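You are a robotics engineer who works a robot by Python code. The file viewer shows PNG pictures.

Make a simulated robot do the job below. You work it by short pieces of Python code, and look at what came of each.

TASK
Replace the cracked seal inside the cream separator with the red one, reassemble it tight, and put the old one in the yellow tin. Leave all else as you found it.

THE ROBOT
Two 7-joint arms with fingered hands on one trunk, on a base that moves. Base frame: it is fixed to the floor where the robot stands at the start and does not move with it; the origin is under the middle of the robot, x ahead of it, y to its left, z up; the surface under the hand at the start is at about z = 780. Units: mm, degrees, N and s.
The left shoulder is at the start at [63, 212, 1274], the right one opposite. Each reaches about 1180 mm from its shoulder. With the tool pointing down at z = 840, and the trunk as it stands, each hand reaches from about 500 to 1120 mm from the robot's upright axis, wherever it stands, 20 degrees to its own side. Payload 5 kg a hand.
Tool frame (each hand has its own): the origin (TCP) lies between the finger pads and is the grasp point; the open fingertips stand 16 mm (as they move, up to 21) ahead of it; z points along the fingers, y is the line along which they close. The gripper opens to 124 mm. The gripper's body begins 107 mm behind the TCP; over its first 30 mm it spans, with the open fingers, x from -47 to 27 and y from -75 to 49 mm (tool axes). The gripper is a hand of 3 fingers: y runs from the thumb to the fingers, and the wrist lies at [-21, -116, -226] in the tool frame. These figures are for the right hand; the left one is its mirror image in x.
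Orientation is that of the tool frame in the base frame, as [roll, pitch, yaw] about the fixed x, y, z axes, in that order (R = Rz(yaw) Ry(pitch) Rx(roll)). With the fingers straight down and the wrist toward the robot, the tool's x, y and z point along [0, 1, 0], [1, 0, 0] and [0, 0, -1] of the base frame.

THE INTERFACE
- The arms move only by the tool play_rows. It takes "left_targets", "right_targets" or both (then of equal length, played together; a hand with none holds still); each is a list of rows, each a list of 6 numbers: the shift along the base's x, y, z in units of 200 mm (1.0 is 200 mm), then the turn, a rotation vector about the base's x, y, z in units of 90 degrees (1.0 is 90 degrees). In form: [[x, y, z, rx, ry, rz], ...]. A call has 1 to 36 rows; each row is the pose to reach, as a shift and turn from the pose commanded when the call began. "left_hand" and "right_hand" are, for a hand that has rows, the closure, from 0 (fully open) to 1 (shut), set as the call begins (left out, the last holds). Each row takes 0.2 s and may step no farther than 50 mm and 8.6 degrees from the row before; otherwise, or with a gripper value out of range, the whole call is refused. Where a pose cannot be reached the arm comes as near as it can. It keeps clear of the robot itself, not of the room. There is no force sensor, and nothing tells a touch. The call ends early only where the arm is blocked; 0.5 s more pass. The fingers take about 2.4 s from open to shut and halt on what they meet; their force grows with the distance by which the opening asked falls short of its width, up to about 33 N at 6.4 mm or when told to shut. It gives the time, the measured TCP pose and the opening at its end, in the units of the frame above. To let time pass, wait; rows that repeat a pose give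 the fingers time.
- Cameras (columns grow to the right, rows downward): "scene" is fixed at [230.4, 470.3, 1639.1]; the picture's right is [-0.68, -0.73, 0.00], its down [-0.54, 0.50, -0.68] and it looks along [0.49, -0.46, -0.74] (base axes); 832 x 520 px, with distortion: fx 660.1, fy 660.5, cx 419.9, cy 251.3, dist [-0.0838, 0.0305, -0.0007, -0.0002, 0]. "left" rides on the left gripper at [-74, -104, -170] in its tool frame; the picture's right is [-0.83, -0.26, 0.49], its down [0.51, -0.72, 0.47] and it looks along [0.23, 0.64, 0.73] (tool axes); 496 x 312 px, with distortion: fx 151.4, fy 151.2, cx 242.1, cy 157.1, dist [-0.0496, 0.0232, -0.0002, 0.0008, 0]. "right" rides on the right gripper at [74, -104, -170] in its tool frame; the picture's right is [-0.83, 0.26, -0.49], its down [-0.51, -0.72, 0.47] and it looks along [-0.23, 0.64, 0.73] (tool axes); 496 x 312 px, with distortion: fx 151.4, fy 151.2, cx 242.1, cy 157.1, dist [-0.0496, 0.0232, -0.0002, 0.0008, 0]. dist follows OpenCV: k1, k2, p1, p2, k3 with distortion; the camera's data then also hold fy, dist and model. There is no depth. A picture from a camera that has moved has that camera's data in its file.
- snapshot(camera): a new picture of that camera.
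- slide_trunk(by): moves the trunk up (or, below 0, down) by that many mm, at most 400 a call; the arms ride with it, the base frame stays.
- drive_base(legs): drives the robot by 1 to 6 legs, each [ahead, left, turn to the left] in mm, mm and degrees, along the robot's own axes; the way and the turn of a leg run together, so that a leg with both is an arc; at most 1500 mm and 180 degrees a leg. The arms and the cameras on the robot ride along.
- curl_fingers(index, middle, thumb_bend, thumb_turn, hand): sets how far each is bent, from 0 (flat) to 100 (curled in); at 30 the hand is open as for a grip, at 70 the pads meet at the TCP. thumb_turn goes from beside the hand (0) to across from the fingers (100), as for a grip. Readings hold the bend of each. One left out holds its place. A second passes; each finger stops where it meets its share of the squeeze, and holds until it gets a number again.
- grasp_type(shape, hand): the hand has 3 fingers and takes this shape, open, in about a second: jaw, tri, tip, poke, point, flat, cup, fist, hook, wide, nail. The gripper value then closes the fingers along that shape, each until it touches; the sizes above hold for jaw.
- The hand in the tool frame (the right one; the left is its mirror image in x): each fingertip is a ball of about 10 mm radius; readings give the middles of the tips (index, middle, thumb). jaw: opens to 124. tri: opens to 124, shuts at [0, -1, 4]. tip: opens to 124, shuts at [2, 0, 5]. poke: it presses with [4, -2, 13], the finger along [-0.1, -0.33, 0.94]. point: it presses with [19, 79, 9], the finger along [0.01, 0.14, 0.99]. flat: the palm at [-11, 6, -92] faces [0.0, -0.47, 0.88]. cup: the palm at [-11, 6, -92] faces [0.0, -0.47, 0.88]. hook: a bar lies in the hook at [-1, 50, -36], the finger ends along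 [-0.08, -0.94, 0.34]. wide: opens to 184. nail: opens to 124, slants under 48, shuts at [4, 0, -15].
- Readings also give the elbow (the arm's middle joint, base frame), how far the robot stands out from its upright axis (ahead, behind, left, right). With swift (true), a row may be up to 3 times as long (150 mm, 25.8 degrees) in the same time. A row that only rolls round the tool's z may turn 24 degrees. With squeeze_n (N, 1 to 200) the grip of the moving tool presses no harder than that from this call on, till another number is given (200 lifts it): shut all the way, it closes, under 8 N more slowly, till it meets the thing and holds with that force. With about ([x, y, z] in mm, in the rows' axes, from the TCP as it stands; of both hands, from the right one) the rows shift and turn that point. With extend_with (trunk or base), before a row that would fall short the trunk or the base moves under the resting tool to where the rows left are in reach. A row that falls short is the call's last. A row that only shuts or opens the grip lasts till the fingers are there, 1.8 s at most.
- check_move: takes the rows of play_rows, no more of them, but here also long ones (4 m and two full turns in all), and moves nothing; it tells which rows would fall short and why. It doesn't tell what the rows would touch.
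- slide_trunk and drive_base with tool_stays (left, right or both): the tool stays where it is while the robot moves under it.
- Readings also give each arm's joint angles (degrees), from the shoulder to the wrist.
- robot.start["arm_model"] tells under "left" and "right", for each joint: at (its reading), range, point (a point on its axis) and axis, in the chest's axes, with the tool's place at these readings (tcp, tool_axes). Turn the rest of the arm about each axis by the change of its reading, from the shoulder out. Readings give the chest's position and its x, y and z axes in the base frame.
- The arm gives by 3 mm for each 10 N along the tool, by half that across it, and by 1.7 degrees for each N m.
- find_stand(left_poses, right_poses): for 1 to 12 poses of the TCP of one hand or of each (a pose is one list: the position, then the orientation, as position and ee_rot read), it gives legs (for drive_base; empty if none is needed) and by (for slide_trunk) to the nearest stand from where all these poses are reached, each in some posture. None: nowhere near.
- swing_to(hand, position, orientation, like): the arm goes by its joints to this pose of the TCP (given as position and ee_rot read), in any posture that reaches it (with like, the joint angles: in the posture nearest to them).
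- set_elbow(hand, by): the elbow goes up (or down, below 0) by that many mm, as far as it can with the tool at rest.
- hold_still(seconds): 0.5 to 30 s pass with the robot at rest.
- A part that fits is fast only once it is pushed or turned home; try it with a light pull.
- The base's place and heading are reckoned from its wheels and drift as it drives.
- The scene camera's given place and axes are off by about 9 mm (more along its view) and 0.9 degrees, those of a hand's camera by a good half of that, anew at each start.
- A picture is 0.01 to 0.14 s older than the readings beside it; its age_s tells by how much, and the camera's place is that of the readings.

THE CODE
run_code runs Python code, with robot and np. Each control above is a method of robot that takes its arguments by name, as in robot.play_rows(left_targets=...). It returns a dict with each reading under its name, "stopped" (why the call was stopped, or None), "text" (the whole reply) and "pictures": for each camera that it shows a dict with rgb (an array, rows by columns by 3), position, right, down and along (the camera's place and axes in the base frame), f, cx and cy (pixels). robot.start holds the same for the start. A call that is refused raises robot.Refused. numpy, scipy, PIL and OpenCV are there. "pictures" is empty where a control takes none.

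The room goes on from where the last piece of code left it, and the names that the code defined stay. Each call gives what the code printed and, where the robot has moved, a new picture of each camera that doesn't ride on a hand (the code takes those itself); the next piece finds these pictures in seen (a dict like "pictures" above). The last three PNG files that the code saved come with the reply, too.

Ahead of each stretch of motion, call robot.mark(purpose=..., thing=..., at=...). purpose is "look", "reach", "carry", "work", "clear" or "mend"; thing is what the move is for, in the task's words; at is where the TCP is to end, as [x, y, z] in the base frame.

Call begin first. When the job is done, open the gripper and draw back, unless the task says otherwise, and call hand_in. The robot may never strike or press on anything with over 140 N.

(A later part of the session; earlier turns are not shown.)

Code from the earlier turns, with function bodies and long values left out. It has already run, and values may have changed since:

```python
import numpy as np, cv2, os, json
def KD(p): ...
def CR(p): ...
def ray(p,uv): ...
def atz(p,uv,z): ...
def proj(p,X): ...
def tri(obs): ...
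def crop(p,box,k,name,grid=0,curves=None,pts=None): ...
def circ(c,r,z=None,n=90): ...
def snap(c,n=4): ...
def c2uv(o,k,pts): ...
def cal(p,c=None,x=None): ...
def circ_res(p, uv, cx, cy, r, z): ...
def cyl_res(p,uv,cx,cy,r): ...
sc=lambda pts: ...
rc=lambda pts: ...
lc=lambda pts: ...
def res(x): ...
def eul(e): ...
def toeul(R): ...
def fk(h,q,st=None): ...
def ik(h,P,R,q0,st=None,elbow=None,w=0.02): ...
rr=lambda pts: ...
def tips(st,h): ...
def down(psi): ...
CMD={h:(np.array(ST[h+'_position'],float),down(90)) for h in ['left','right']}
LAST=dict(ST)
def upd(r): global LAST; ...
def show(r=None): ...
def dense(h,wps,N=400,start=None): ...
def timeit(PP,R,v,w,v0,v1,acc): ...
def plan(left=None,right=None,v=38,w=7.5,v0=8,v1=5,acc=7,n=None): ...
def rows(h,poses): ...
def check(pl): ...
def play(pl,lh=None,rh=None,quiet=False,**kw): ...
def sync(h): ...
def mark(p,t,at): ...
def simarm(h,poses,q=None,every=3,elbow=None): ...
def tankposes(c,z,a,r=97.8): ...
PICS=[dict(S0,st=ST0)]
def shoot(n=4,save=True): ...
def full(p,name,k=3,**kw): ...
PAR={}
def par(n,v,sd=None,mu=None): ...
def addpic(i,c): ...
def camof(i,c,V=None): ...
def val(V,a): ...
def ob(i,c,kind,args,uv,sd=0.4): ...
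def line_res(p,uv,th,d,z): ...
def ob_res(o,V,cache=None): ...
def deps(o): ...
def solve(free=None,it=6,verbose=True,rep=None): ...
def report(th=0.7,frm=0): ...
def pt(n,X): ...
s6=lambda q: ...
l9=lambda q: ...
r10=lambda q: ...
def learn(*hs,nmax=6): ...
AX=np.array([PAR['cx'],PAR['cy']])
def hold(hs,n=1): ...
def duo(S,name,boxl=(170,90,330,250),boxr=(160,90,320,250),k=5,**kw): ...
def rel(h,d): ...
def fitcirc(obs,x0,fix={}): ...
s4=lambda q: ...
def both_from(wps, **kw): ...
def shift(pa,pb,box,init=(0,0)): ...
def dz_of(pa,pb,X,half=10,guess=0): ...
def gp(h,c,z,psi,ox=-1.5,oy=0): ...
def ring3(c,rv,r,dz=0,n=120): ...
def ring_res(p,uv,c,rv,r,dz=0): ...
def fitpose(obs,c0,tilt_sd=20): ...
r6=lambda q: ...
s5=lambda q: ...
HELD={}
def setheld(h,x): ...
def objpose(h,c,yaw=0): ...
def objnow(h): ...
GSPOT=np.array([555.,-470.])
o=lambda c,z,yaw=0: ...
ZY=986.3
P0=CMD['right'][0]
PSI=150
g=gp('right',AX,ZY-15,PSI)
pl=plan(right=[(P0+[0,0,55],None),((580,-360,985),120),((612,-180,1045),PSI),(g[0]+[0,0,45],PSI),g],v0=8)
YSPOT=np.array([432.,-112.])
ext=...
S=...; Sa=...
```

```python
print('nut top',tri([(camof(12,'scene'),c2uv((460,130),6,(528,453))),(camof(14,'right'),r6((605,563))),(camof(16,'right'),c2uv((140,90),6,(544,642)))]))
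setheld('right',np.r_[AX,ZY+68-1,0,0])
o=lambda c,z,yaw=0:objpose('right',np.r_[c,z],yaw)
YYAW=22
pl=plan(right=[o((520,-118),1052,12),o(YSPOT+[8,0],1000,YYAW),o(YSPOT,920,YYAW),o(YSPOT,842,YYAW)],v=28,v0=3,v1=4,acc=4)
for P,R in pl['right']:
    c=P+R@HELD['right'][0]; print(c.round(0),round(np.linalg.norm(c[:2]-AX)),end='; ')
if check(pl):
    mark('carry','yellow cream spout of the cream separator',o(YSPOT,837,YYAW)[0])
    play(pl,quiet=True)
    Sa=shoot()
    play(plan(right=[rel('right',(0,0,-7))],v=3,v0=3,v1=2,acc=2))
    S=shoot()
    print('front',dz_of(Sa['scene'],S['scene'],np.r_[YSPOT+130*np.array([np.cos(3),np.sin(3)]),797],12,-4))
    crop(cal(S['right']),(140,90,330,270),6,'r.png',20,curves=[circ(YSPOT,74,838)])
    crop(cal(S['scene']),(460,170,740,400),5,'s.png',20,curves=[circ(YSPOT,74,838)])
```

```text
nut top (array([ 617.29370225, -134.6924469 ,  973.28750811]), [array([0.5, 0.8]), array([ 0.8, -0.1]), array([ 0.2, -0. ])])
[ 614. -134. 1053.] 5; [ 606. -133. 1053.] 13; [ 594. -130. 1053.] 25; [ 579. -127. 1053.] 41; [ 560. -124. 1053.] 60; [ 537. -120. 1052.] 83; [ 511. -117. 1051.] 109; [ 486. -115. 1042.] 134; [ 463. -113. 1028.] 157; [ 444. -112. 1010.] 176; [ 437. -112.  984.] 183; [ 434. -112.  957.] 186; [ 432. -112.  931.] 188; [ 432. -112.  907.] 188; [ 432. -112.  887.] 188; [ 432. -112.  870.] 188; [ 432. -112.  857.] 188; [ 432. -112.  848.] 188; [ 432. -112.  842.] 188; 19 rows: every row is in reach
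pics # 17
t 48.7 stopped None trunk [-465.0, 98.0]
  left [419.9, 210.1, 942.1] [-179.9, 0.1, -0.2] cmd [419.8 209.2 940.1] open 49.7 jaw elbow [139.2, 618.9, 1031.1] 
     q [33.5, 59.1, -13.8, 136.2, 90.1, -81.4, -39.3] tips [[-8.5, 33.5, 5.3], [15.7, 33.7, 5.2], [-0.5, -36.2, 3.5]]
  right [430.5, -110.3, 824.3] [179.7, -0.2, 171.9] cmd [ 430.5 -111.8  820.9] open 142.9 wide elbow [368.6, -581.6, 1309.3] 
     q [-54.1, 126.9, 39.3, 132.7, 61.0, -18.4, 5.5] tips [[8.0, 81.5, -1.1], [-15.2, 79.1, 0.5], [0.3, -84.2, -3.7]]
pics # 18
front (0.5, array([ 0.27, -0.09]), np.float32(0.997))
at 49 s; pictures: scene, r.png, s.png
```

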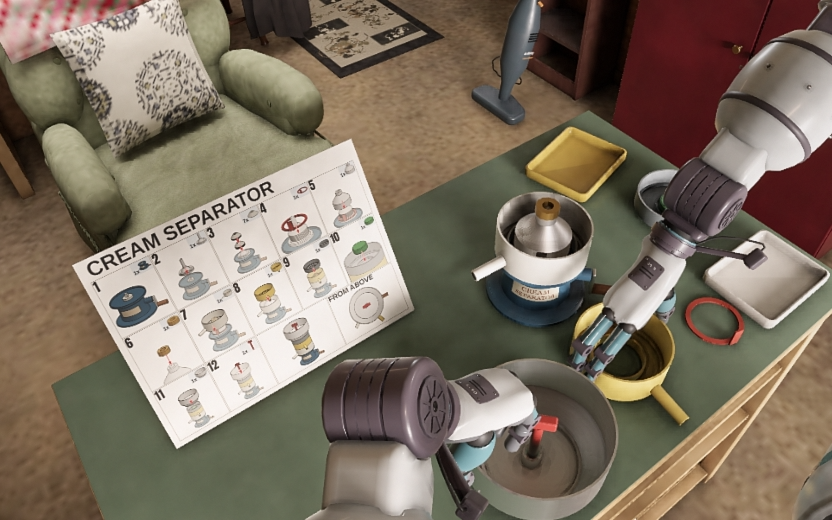

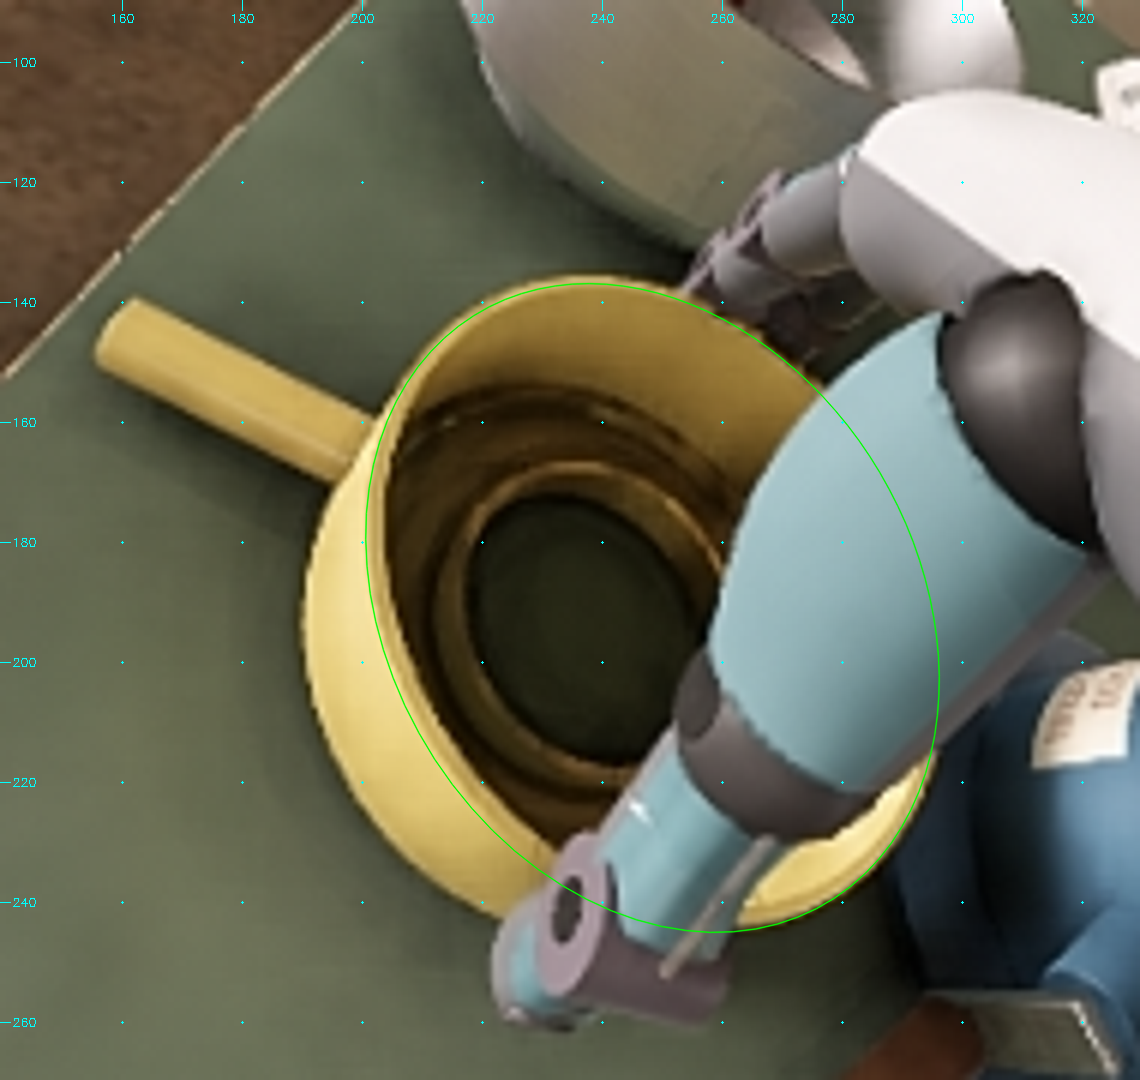

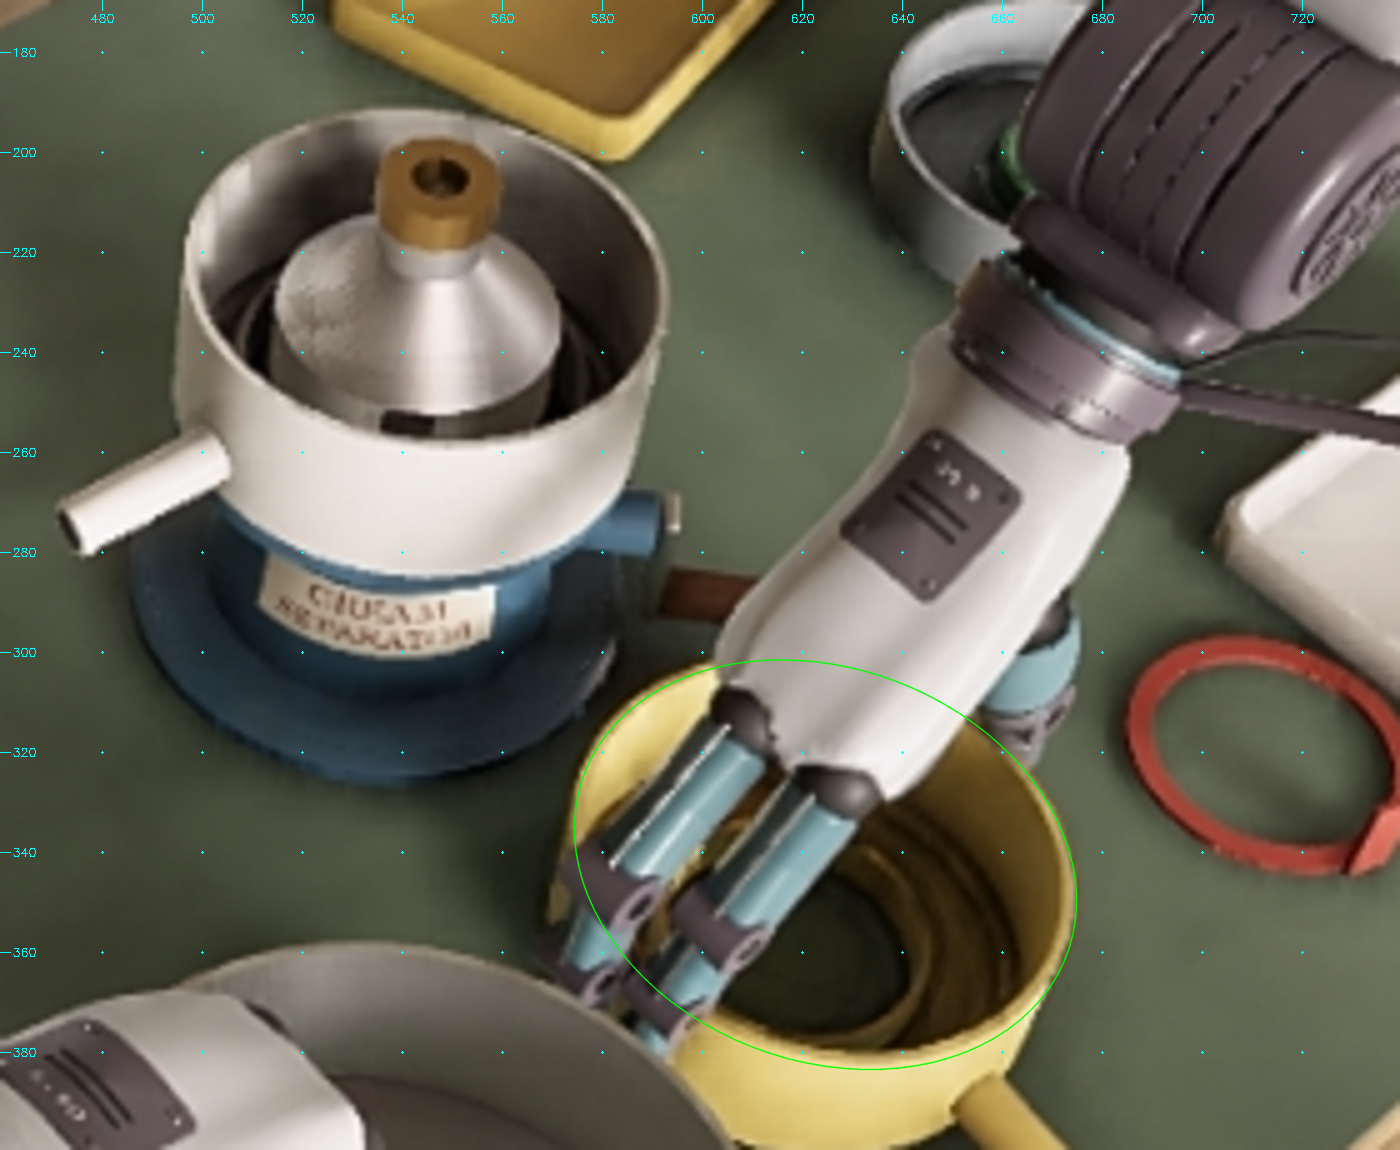

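```python
YEL_REST=(CMD['right'][0]+[0,0,4],CMD['right'][1].copy())
mark('clear','yellow cream spout of the cream separator',CMD['right'][0]+[0,0,50])
play({'right':[rel('right',(0,0,2)),rel('right',(0,0,4)),rel('right',(0,0,5))]},rh=0.10,quiet=True)
print(LAST['right_opening'],LAST['right_fingertips'])
PSI=130; ZW=935.1; WSPOT=np.array([812.,-215.])
g=gp('right',AX,ZW-15,PSI); P0=CMD['right'][0]
pl=plan(right=[(P0+[0,-2,70],None),((470,-120,985),162),((570,-132,1010),138),(g[0]+[0,0,60],PSI),g],v0=8)
ext={'right':pl['right']+[(g[0]+[0,0,120],g[1]),(np.r_[WSPOT,1000],g[1]),(np.r_[WSPOT,815],g[1])]}
if check(ext) and LAST['right_opening']>158:
    mark('reach','white skim milk spout of the cream separator',g[0])
    play(pl); learn('right')
    S=shoot()
    crop(cal(S['right']),(150,90,330,270),6,'r.png',20,curves=[circ(AX,74,ZW)])
    crop(cal(S['scene']),(460,150,740,440),4,'s.png',20,curves=[circ(YSPOT,74,840)])
```

```text
157.6 [[7.9, 87.1, -6.2], [-16.4, 86.7, -4.0], [-0.8, -91.7, -8.7]]
18 rows: every row is in reach
at 50 s; pictures: scene
```

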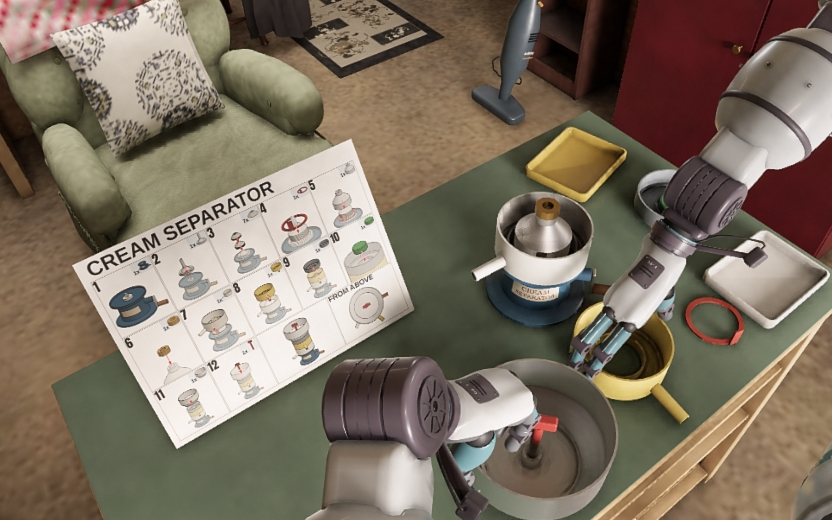

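```python
pl=plan(right=[(P0+[0,0,70],None),((470,-120,985),162),((570,-132,1010),138),(g[0]+[0,0,60],PSI),g],v0=8)
mark('reach','white skim milk spout of the cream separator',g[0])
play(pl,rh=0.04); learn('right')
S=shoot()
crop(cal(S['right']),(150,90,330,270),6,'r.png',20,curves=[circ(AX,74,ZW)])
crop(cal(S['scene']),(460,150,740,440),4,'s.png',20,curves=[circ(YSPOT,74,840)])
```

```text
t 53.2 stopped None trunk [-465.0, 98.0]
  left [420.1, 209.4, 942.2] [-179.9, 0.0, -0.2] cmd [419.8 209.2 940.1] open 49.7 jaw elbow [140.8, 617.2, 1030.8] 
     q [34.1, 59.2, -13.4, 136.6, 90.5, -81.6, -38.9] tips [[-8.5, 33.5, 5.3], [15.7, 33.7, 5.2], [-0.5, -36.2, 3.5]]
  right [617.9, -134.0, 919.9] [180.0, 0.0, 130.0] cmd [ 617.8 -134.1  920.1] open 177.2 wide elbow [369.2, -566.3, 1369.5] 
     q [-43.5, 129.0, 45.3, 124.1, 52.6, -31.0, 53.5] tips [[8.0, 98.0, -16.2], [-15.9, 97.4, -15.0], [-0.8, -98.9, -16.9]]
pics # 19
at 53 s; pictures: scene, r.png, s.png
```

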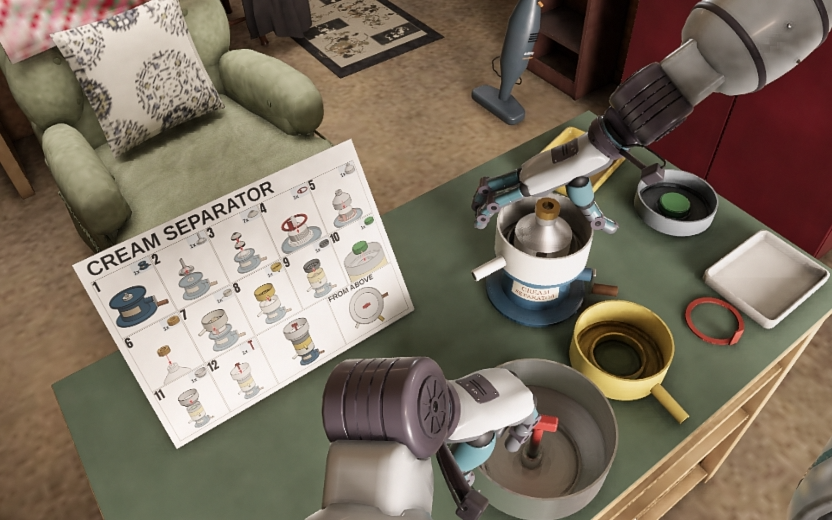

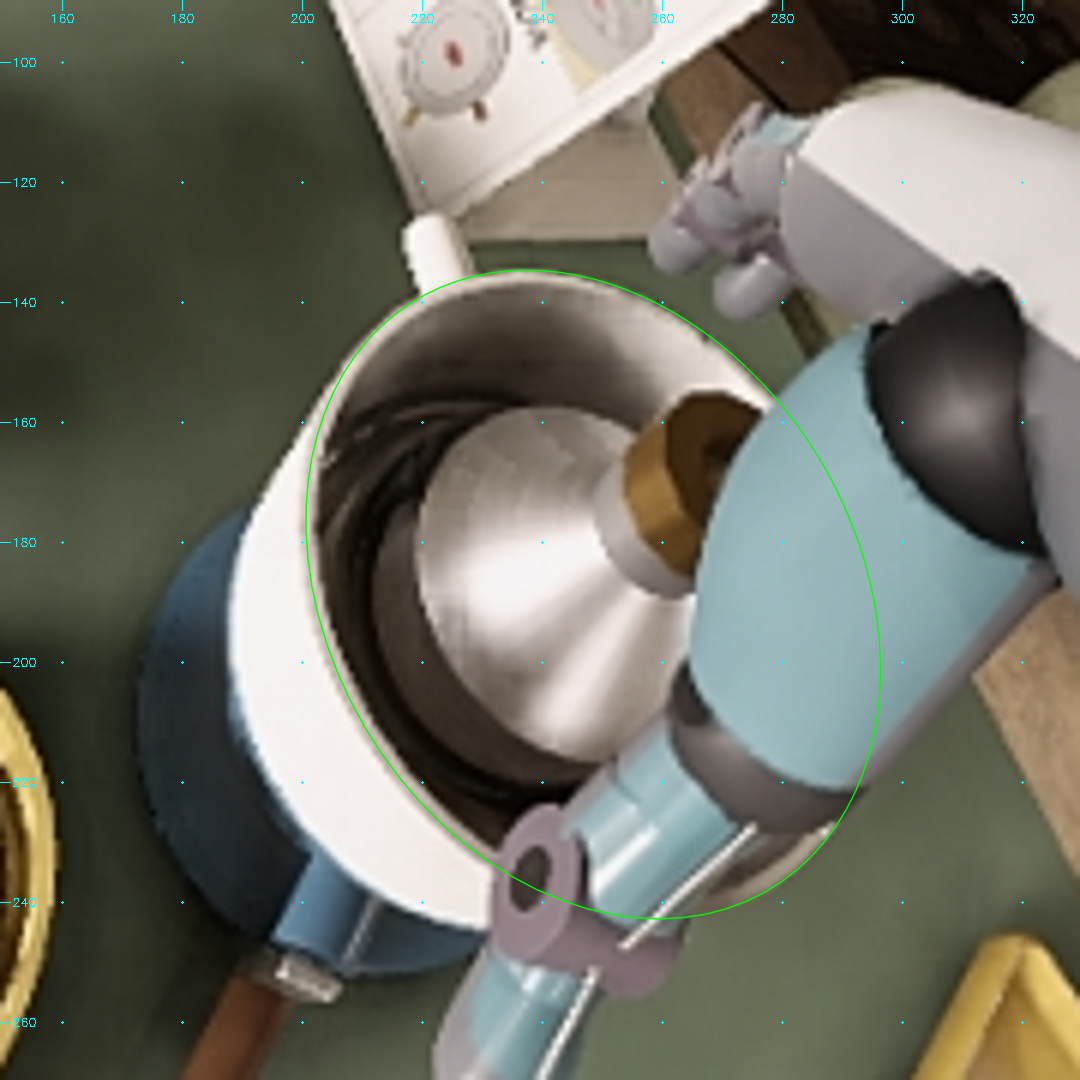

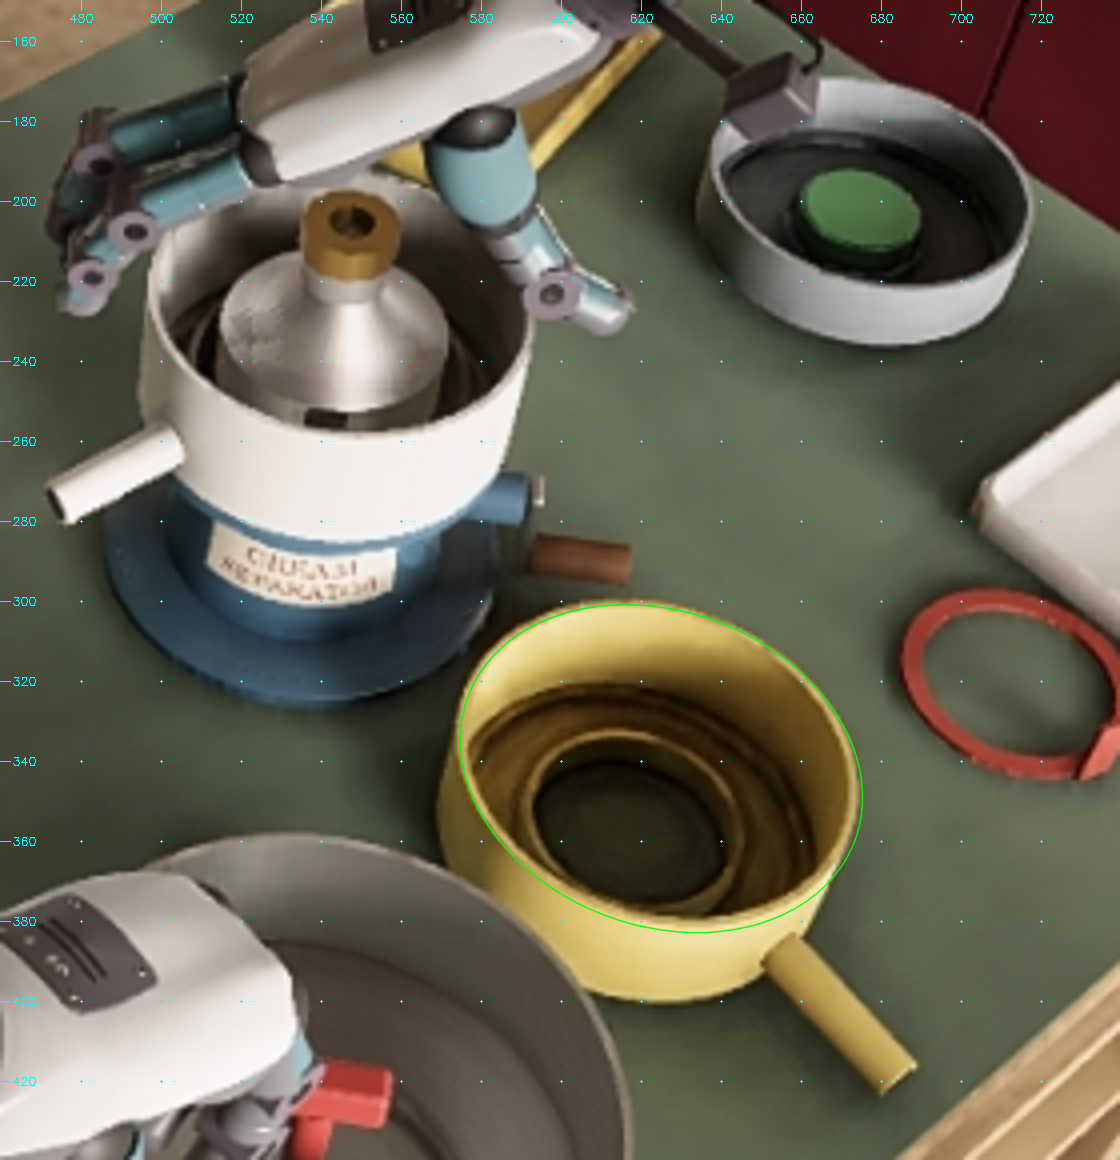

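```python
play(hold(['right']),rh=1,squeeze_n=10)
Sa=S; S=shoot(); WH_GRIP=(CMD['right'][0].copy(),CMD['right'][1].copy()); WH_PIC=len(PICS)-1
print('moved in scene',shift(Sa['scene'],S['scene'],(468,252,510,285)))
if 130<LAST['right_opening']<152:
    mark('carry','white skim milk spout of the cream separator',CMD['right'][0]+[0,0,122])
    play(plan(right=[rel('right',(0,0,122))],v=18,v0=3,acc=3))
    Sa=S;S=shoot()
crop(cal(S['right']),(140,90,330,270),6,'r.png',20,curves=[circ(AX,74,ZW+122)])
crop(cal(S['scene']),(460,90,640,330),6,'s.png',20,curves=[circ(AX,74,ZW+122)])
```

```text
t 55.4 stopped None trunk [-465.0, 98.0]
  left [419.9, 209.4, 942.1] [-179.9, 0.0, -0.2] cmd [419.8 209.2 940.1] open 49.7 jaw elbow [142.0, 619.6, 1029.7] 
     q [34.1, 59.2, -13.4, 136.6, 90.5, -81.6, -38.9] tips [[-8.5, 33.5, 5.3], [15.7, 33.7, 5.2], [-0.5, -36.2, 3.5]]
  right [618.0, -135.9, 921.8] [179.7, -0.2, 130.1] cmd [ 617.8 -134.1  920.1] open 142.7 wide elbow [369.2, -566.3, 1369.5] 
     q [-43.4, 128.8, 45.3, 124.2, 52.6, -30.8, 53.4] tips [[8.7, 81.9, -2.5], [-15.5, 79.6, 0.5], [-0.3, -83.4, -3.6]]
pics # 20
moved in scene (array([-0.01990283,  0.00608168]), np.float32(0.99945635))
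t 58.0 stopped None trunk [-465.0, 98.0]
  left [419.9, 209.6, 942.2] [-180.0, -0.1, 0.0] cmd [419.8 209.2 940.1] open 49.7 jaw elbow [142.0, 619.6, 1029.7] 
     q [33.9, 59.2, -13.5, 136.5, 90.4, -81.5, -39.0] tips [[-8.5, 33.5, 5.3], [15.7, 33.7, 5.2], [-0.5, -36.2, 3.5]]
  right [617.2, -135.2, 1041.5] [180.0, -0.1, 130.0] cmd [ 617.8 -134.1 1042.1] open 143.4 wide elbow [327.6, -572.7, 1447.0] 
     q [-28.0, 128.1, 44.0, 126.6, 74.9, -33.5, 40.6] tips [[7.8, 81.0, -0.5], [-15.1, 78.9, 1.5], [0.4, -83.9, -4.9]]
pics # 21
at 58 s; pictures: scene, r.png, s.png
```

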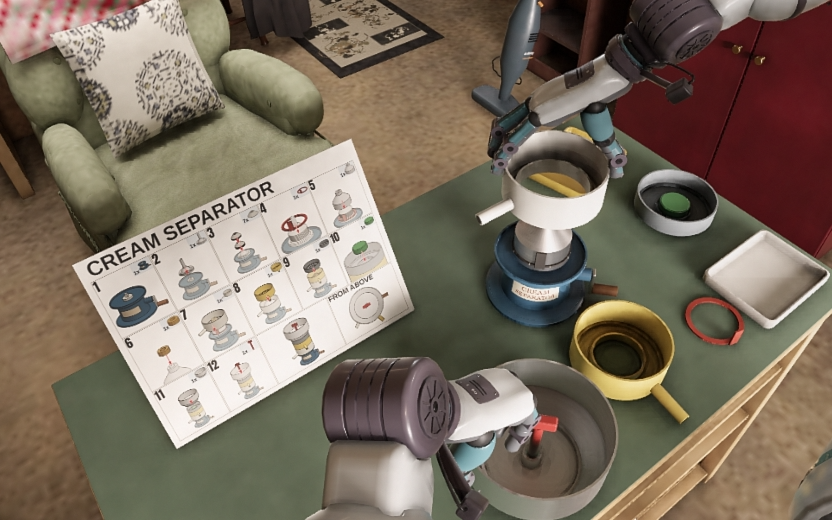

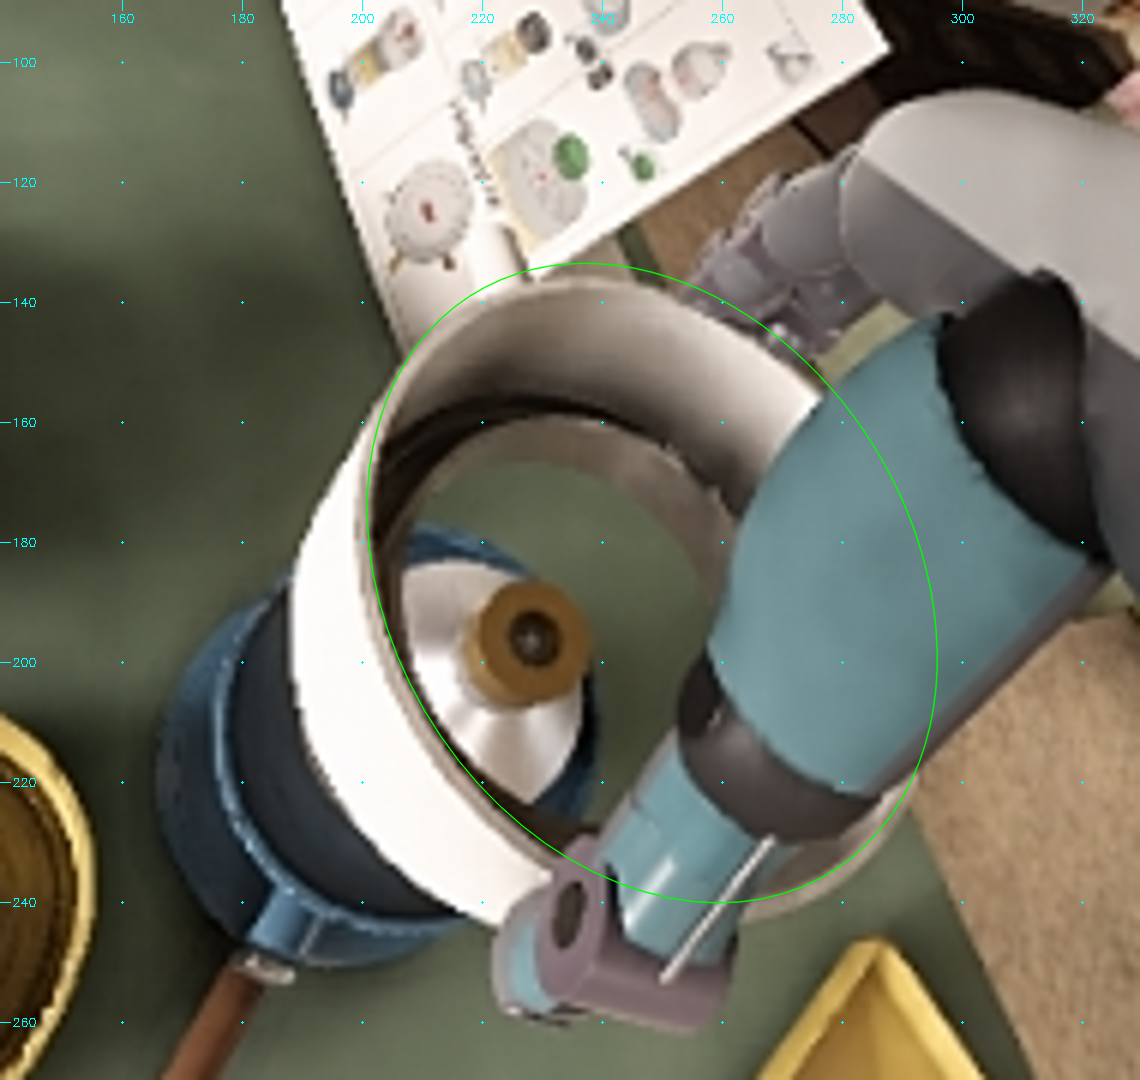

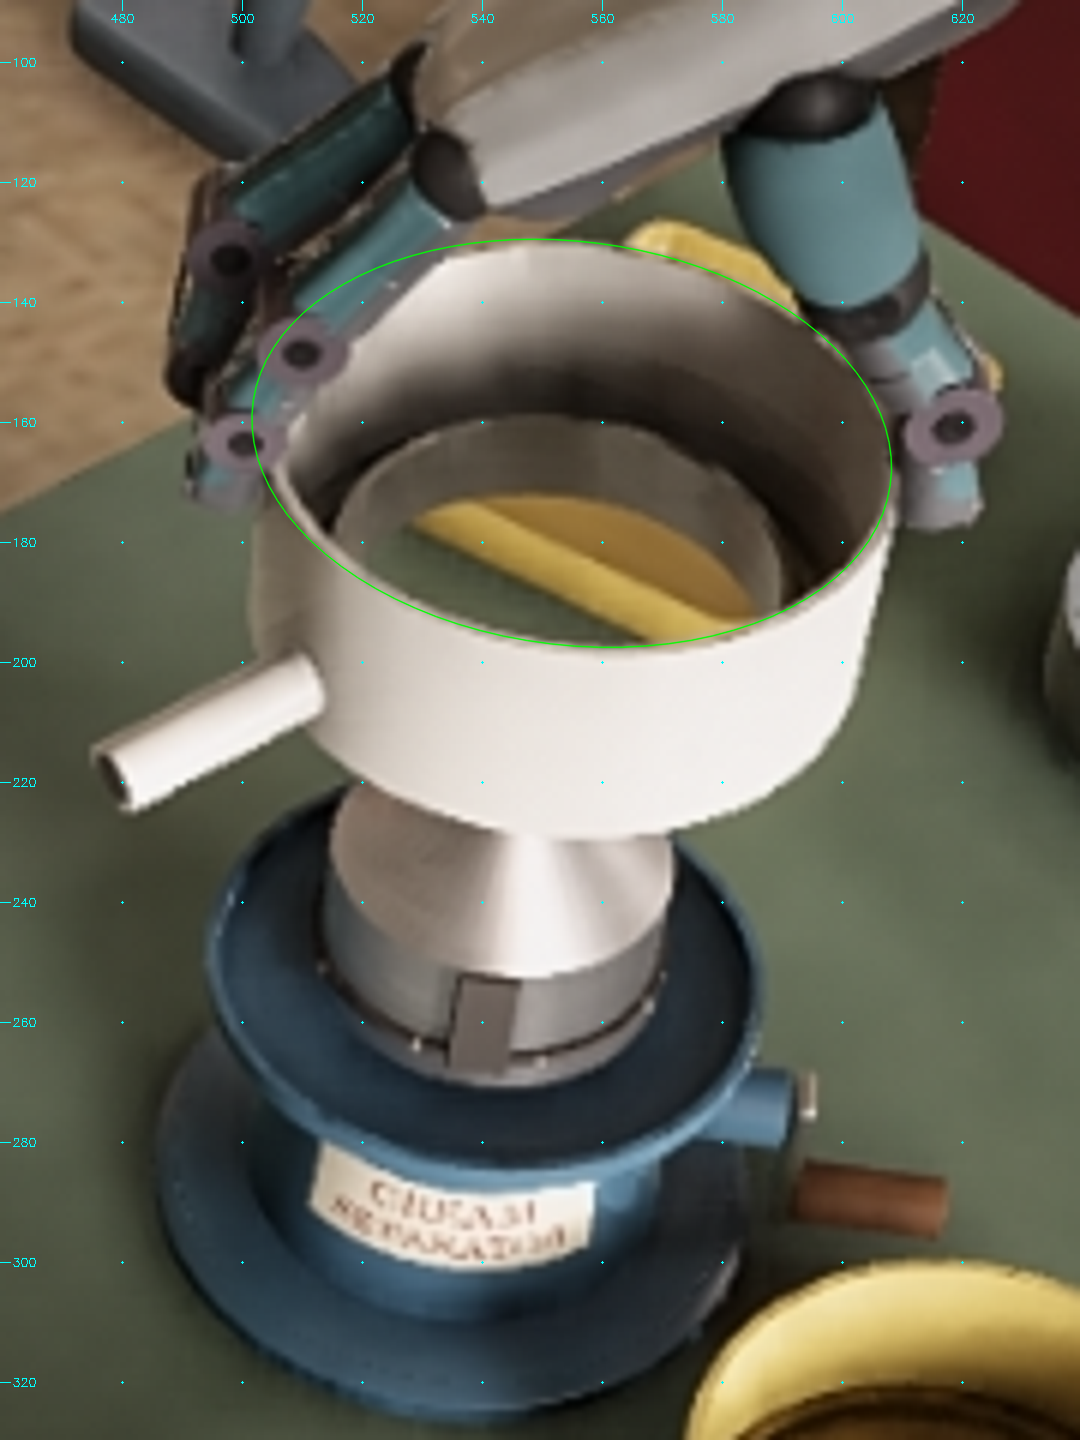

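```python
setheld('right',np.r_[AX+[-0.5,0],ZW+122-1.5,0,0])
WSPOT=np.array([808.,-213.])
pl=plan(right=[o((735,-183),1055),o(WSPOT+[-6,2],1000),o(WSPOT,930),o(WSPOT,853)],v=28,v0=3,v1=4,acc=4)
for P,R in pl['right']:
    c=P+R@HELD['right'][0]; print(c.round(0),round(np.linalg.norm(c[:2]-AX)),end='; ')
if check(pl):
    mark('carry','white skim milk spout of the cream separator',o(WSPOT,848)[0])
    play(pl,quiet=True)
    Sa=shoot()
    play(plan(right=[rel('right',(0,0,-8))],v=3,v0=3,v1=2,acc=2))
    S=shoot()
    for a in (100,140): print('front',dz_of(Sa['scene'],S['scene'],np.r_[WSPOT+74*np.array([np.cos(np.radians(a)),np.sin(np.radians(a))]),850],10,-4))
    crop(cal(S['right']),(140,90,330,270),6,'r.png',20,curves=[circ(WSPOT,74,848)])
    crop(cal(S['scene']),(430,100,640,330),6,'s.png',20,curves=[circ(WSPOT,74,848)])
```

```text
[ 623. -137. 1056.] 4; [ 631. -140. 1056.] 13; [ 642. -145. 1056.] 26; [ 657. -151. 1056.] 42; [ 676. -159. 1055.] 62; [ 698. -168. 1055.] 86; [ 723. -178. 1055.] 113; [ 748. -188. 1052.] 140; [ 771. -198. 1040.] 164; [ 790. -206. 1023.] 185; [ 802. -211.  999.] 198; [ 806. -212.  972.] 202; [ 808. -213.  945.] 204; [ 808. -213.  920.] 205; [ 808. -213.  899.] 205; [ 808. -213.  882.] 205; [ 808. -213.  868.] 205; [ 808. -213.  859.] 205; [ 808. -213.  853.] 205; 19 rows: every row is in reach
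pics # 22
t 63.0 stopped None trunk [-465.0, 98.0]
  left [419.7, 209.4, 942.3] [-179.8, 0.0, -0.1] cmd [419.8 209.2 940.1] open 49.7 jaw elbow [142.0, 619.6, 1029.7] 
     q [34.1, 59.2, -13.4, 136.5, 90.5, -81.6, -38.9] tips [[-8.5, 33.5, 5.3], [15.7, 33.7, 5.2], [-0.5, -36.2, 3.5]]
  right [806.7, -211.3, 832.0] [179.7, -0.1, 130.0] cmd [ 807.6 -211.8  831.5] open 141.8 wide elbow [437.4, -511.5, 1313.7] 
     q [-55.3, 138.2, 46.1, 89.0, 98.8, -16.4, 2.1] tips [[8.3, 80.4, -1.5], [-16.0, 79.4, 0.8], [0.2, -85.2, -5.7]]
pics # 23
front (-4.3, array([0.25, 1.8 ]), np.float32(0.98))
front (-3.3, array([0.12, 1.38]), np.float32(0.943))
at 63 s; pictures: scene, r.png, s.png
```

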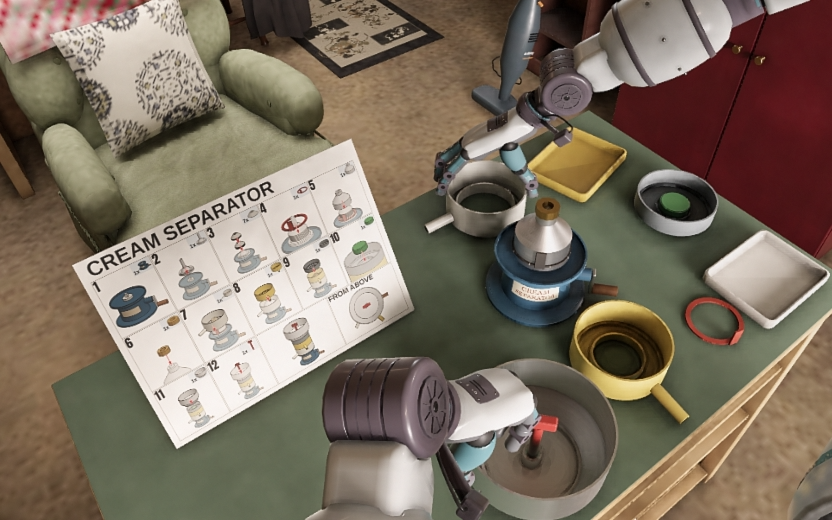

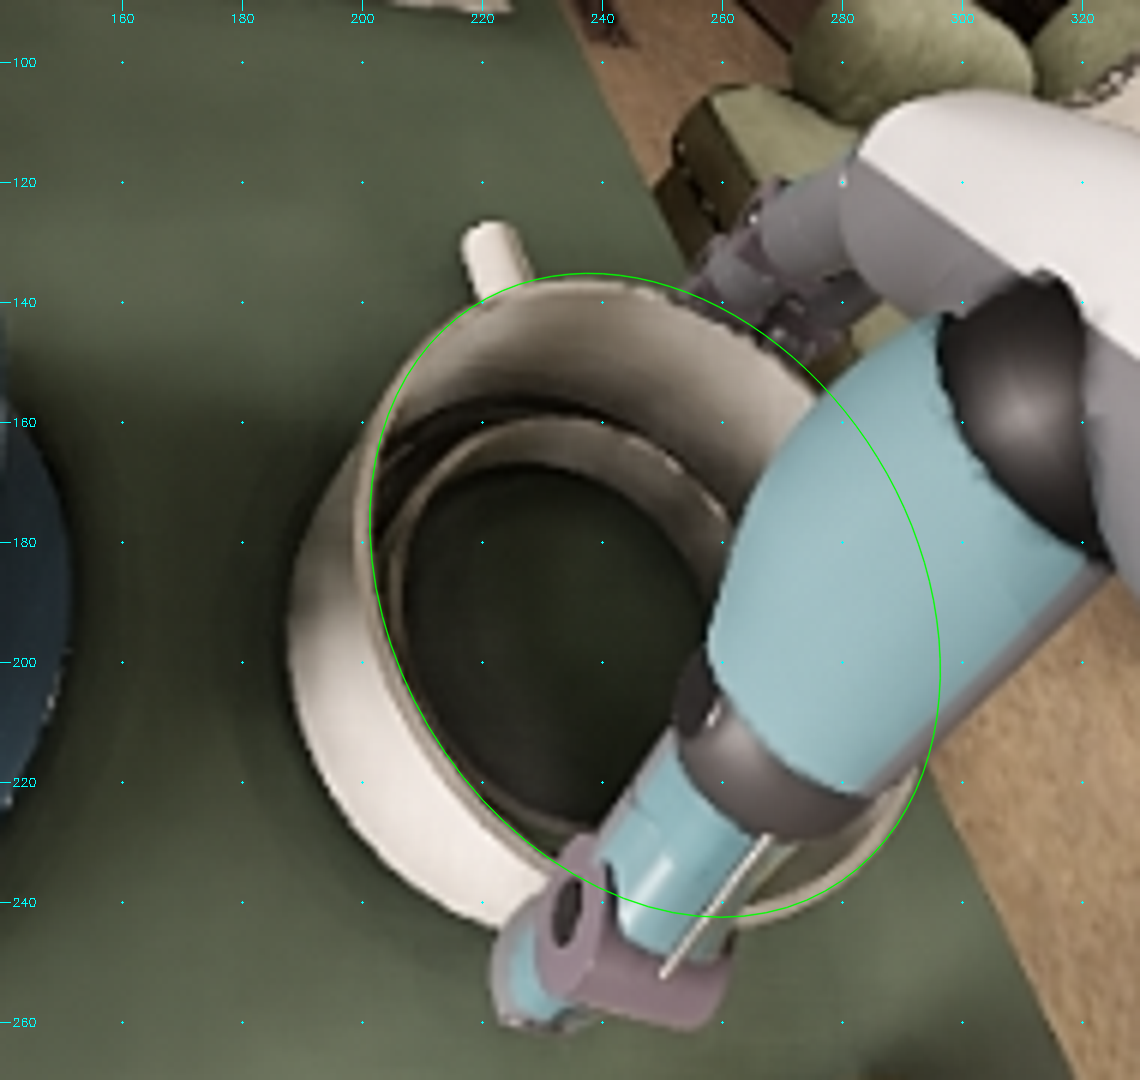

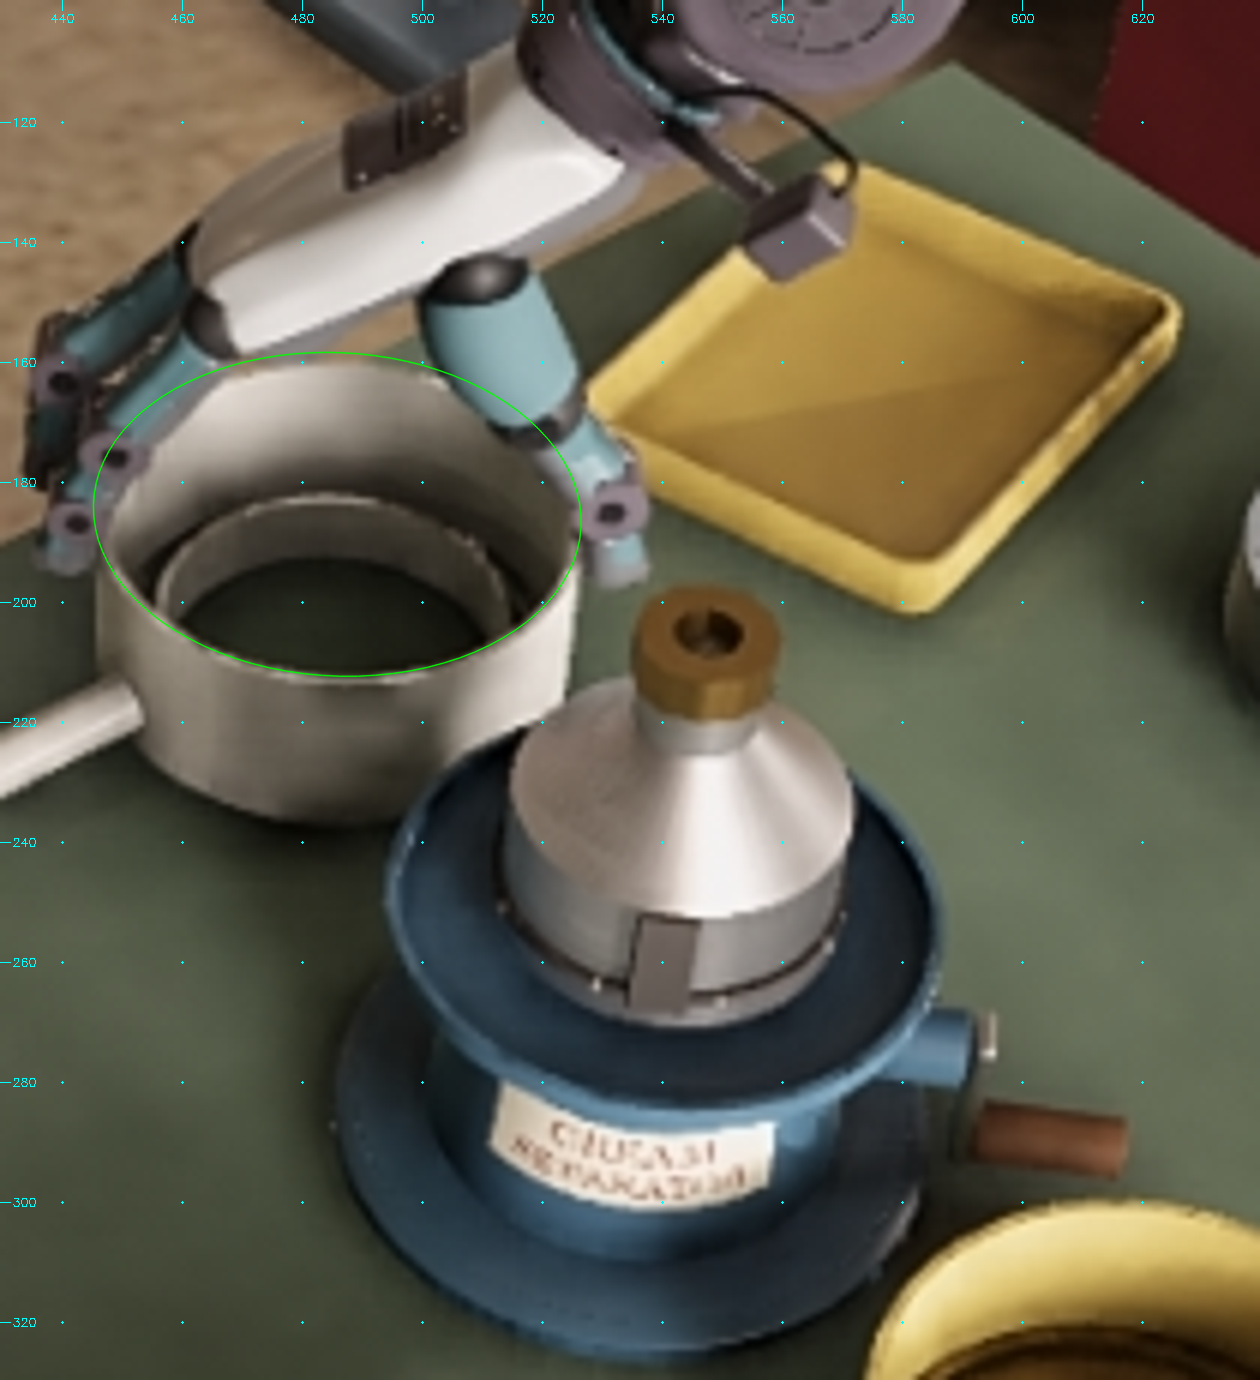

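```python
print(PICS[22]['st']['right_position'],PICS[22]['st']['right_ee_rot'],PICS[23]['st']['right_position'],PICS[23]['st']['right_ee_rot'])
print('spout',shift(PICS[22]['scene'],PICS[23]['scene'],(420,212,450,238)),'wall',shift(PICS[22]['scene'],PICS[23]['scene'],(450,205,500,240)),'hand',shift(PICS[22]['scene'],PICS[23]['scene'],(480,110,515,135)))
print('base label vs start',shift(PICS[0]['scene'],PICS[23]['scene'],(512,286,560,303)),'crank',shift(PICS[0]['scene'],PICS[23]['scene'],(590,282,622,297)))
S['scene']=snap('scene',12); S['scene']['cam']='scene'
crop(S['scene'],(485,185,605,295),11,'s.png',10)
crop(S['right'],(40,90,220,270),7,'r.png',10)
```

```text
[807.0, -211.5, 839.3] [180.0, -0.2, 130.0] [806.7, -211.3, 832.0] [179.7, -0.1, 130.0]
spout (array([-0.33008225,  1.69889505]), np.float32(0.99780935)) wall (array([-0.39971448,  1.68806567]), np.float32(0.97588265)) hand (array([0.5770945 , 2.88294097]), np.float32(0.9936003))
base label vs start (array([-0.88596748, -0.43215299]), np.float32(0.9024867)) crank (array([9.90238247e-01, 5.93798238e-04]), np.float32(0.5631466))
at 63 s; pictures: s.png, r.png
```

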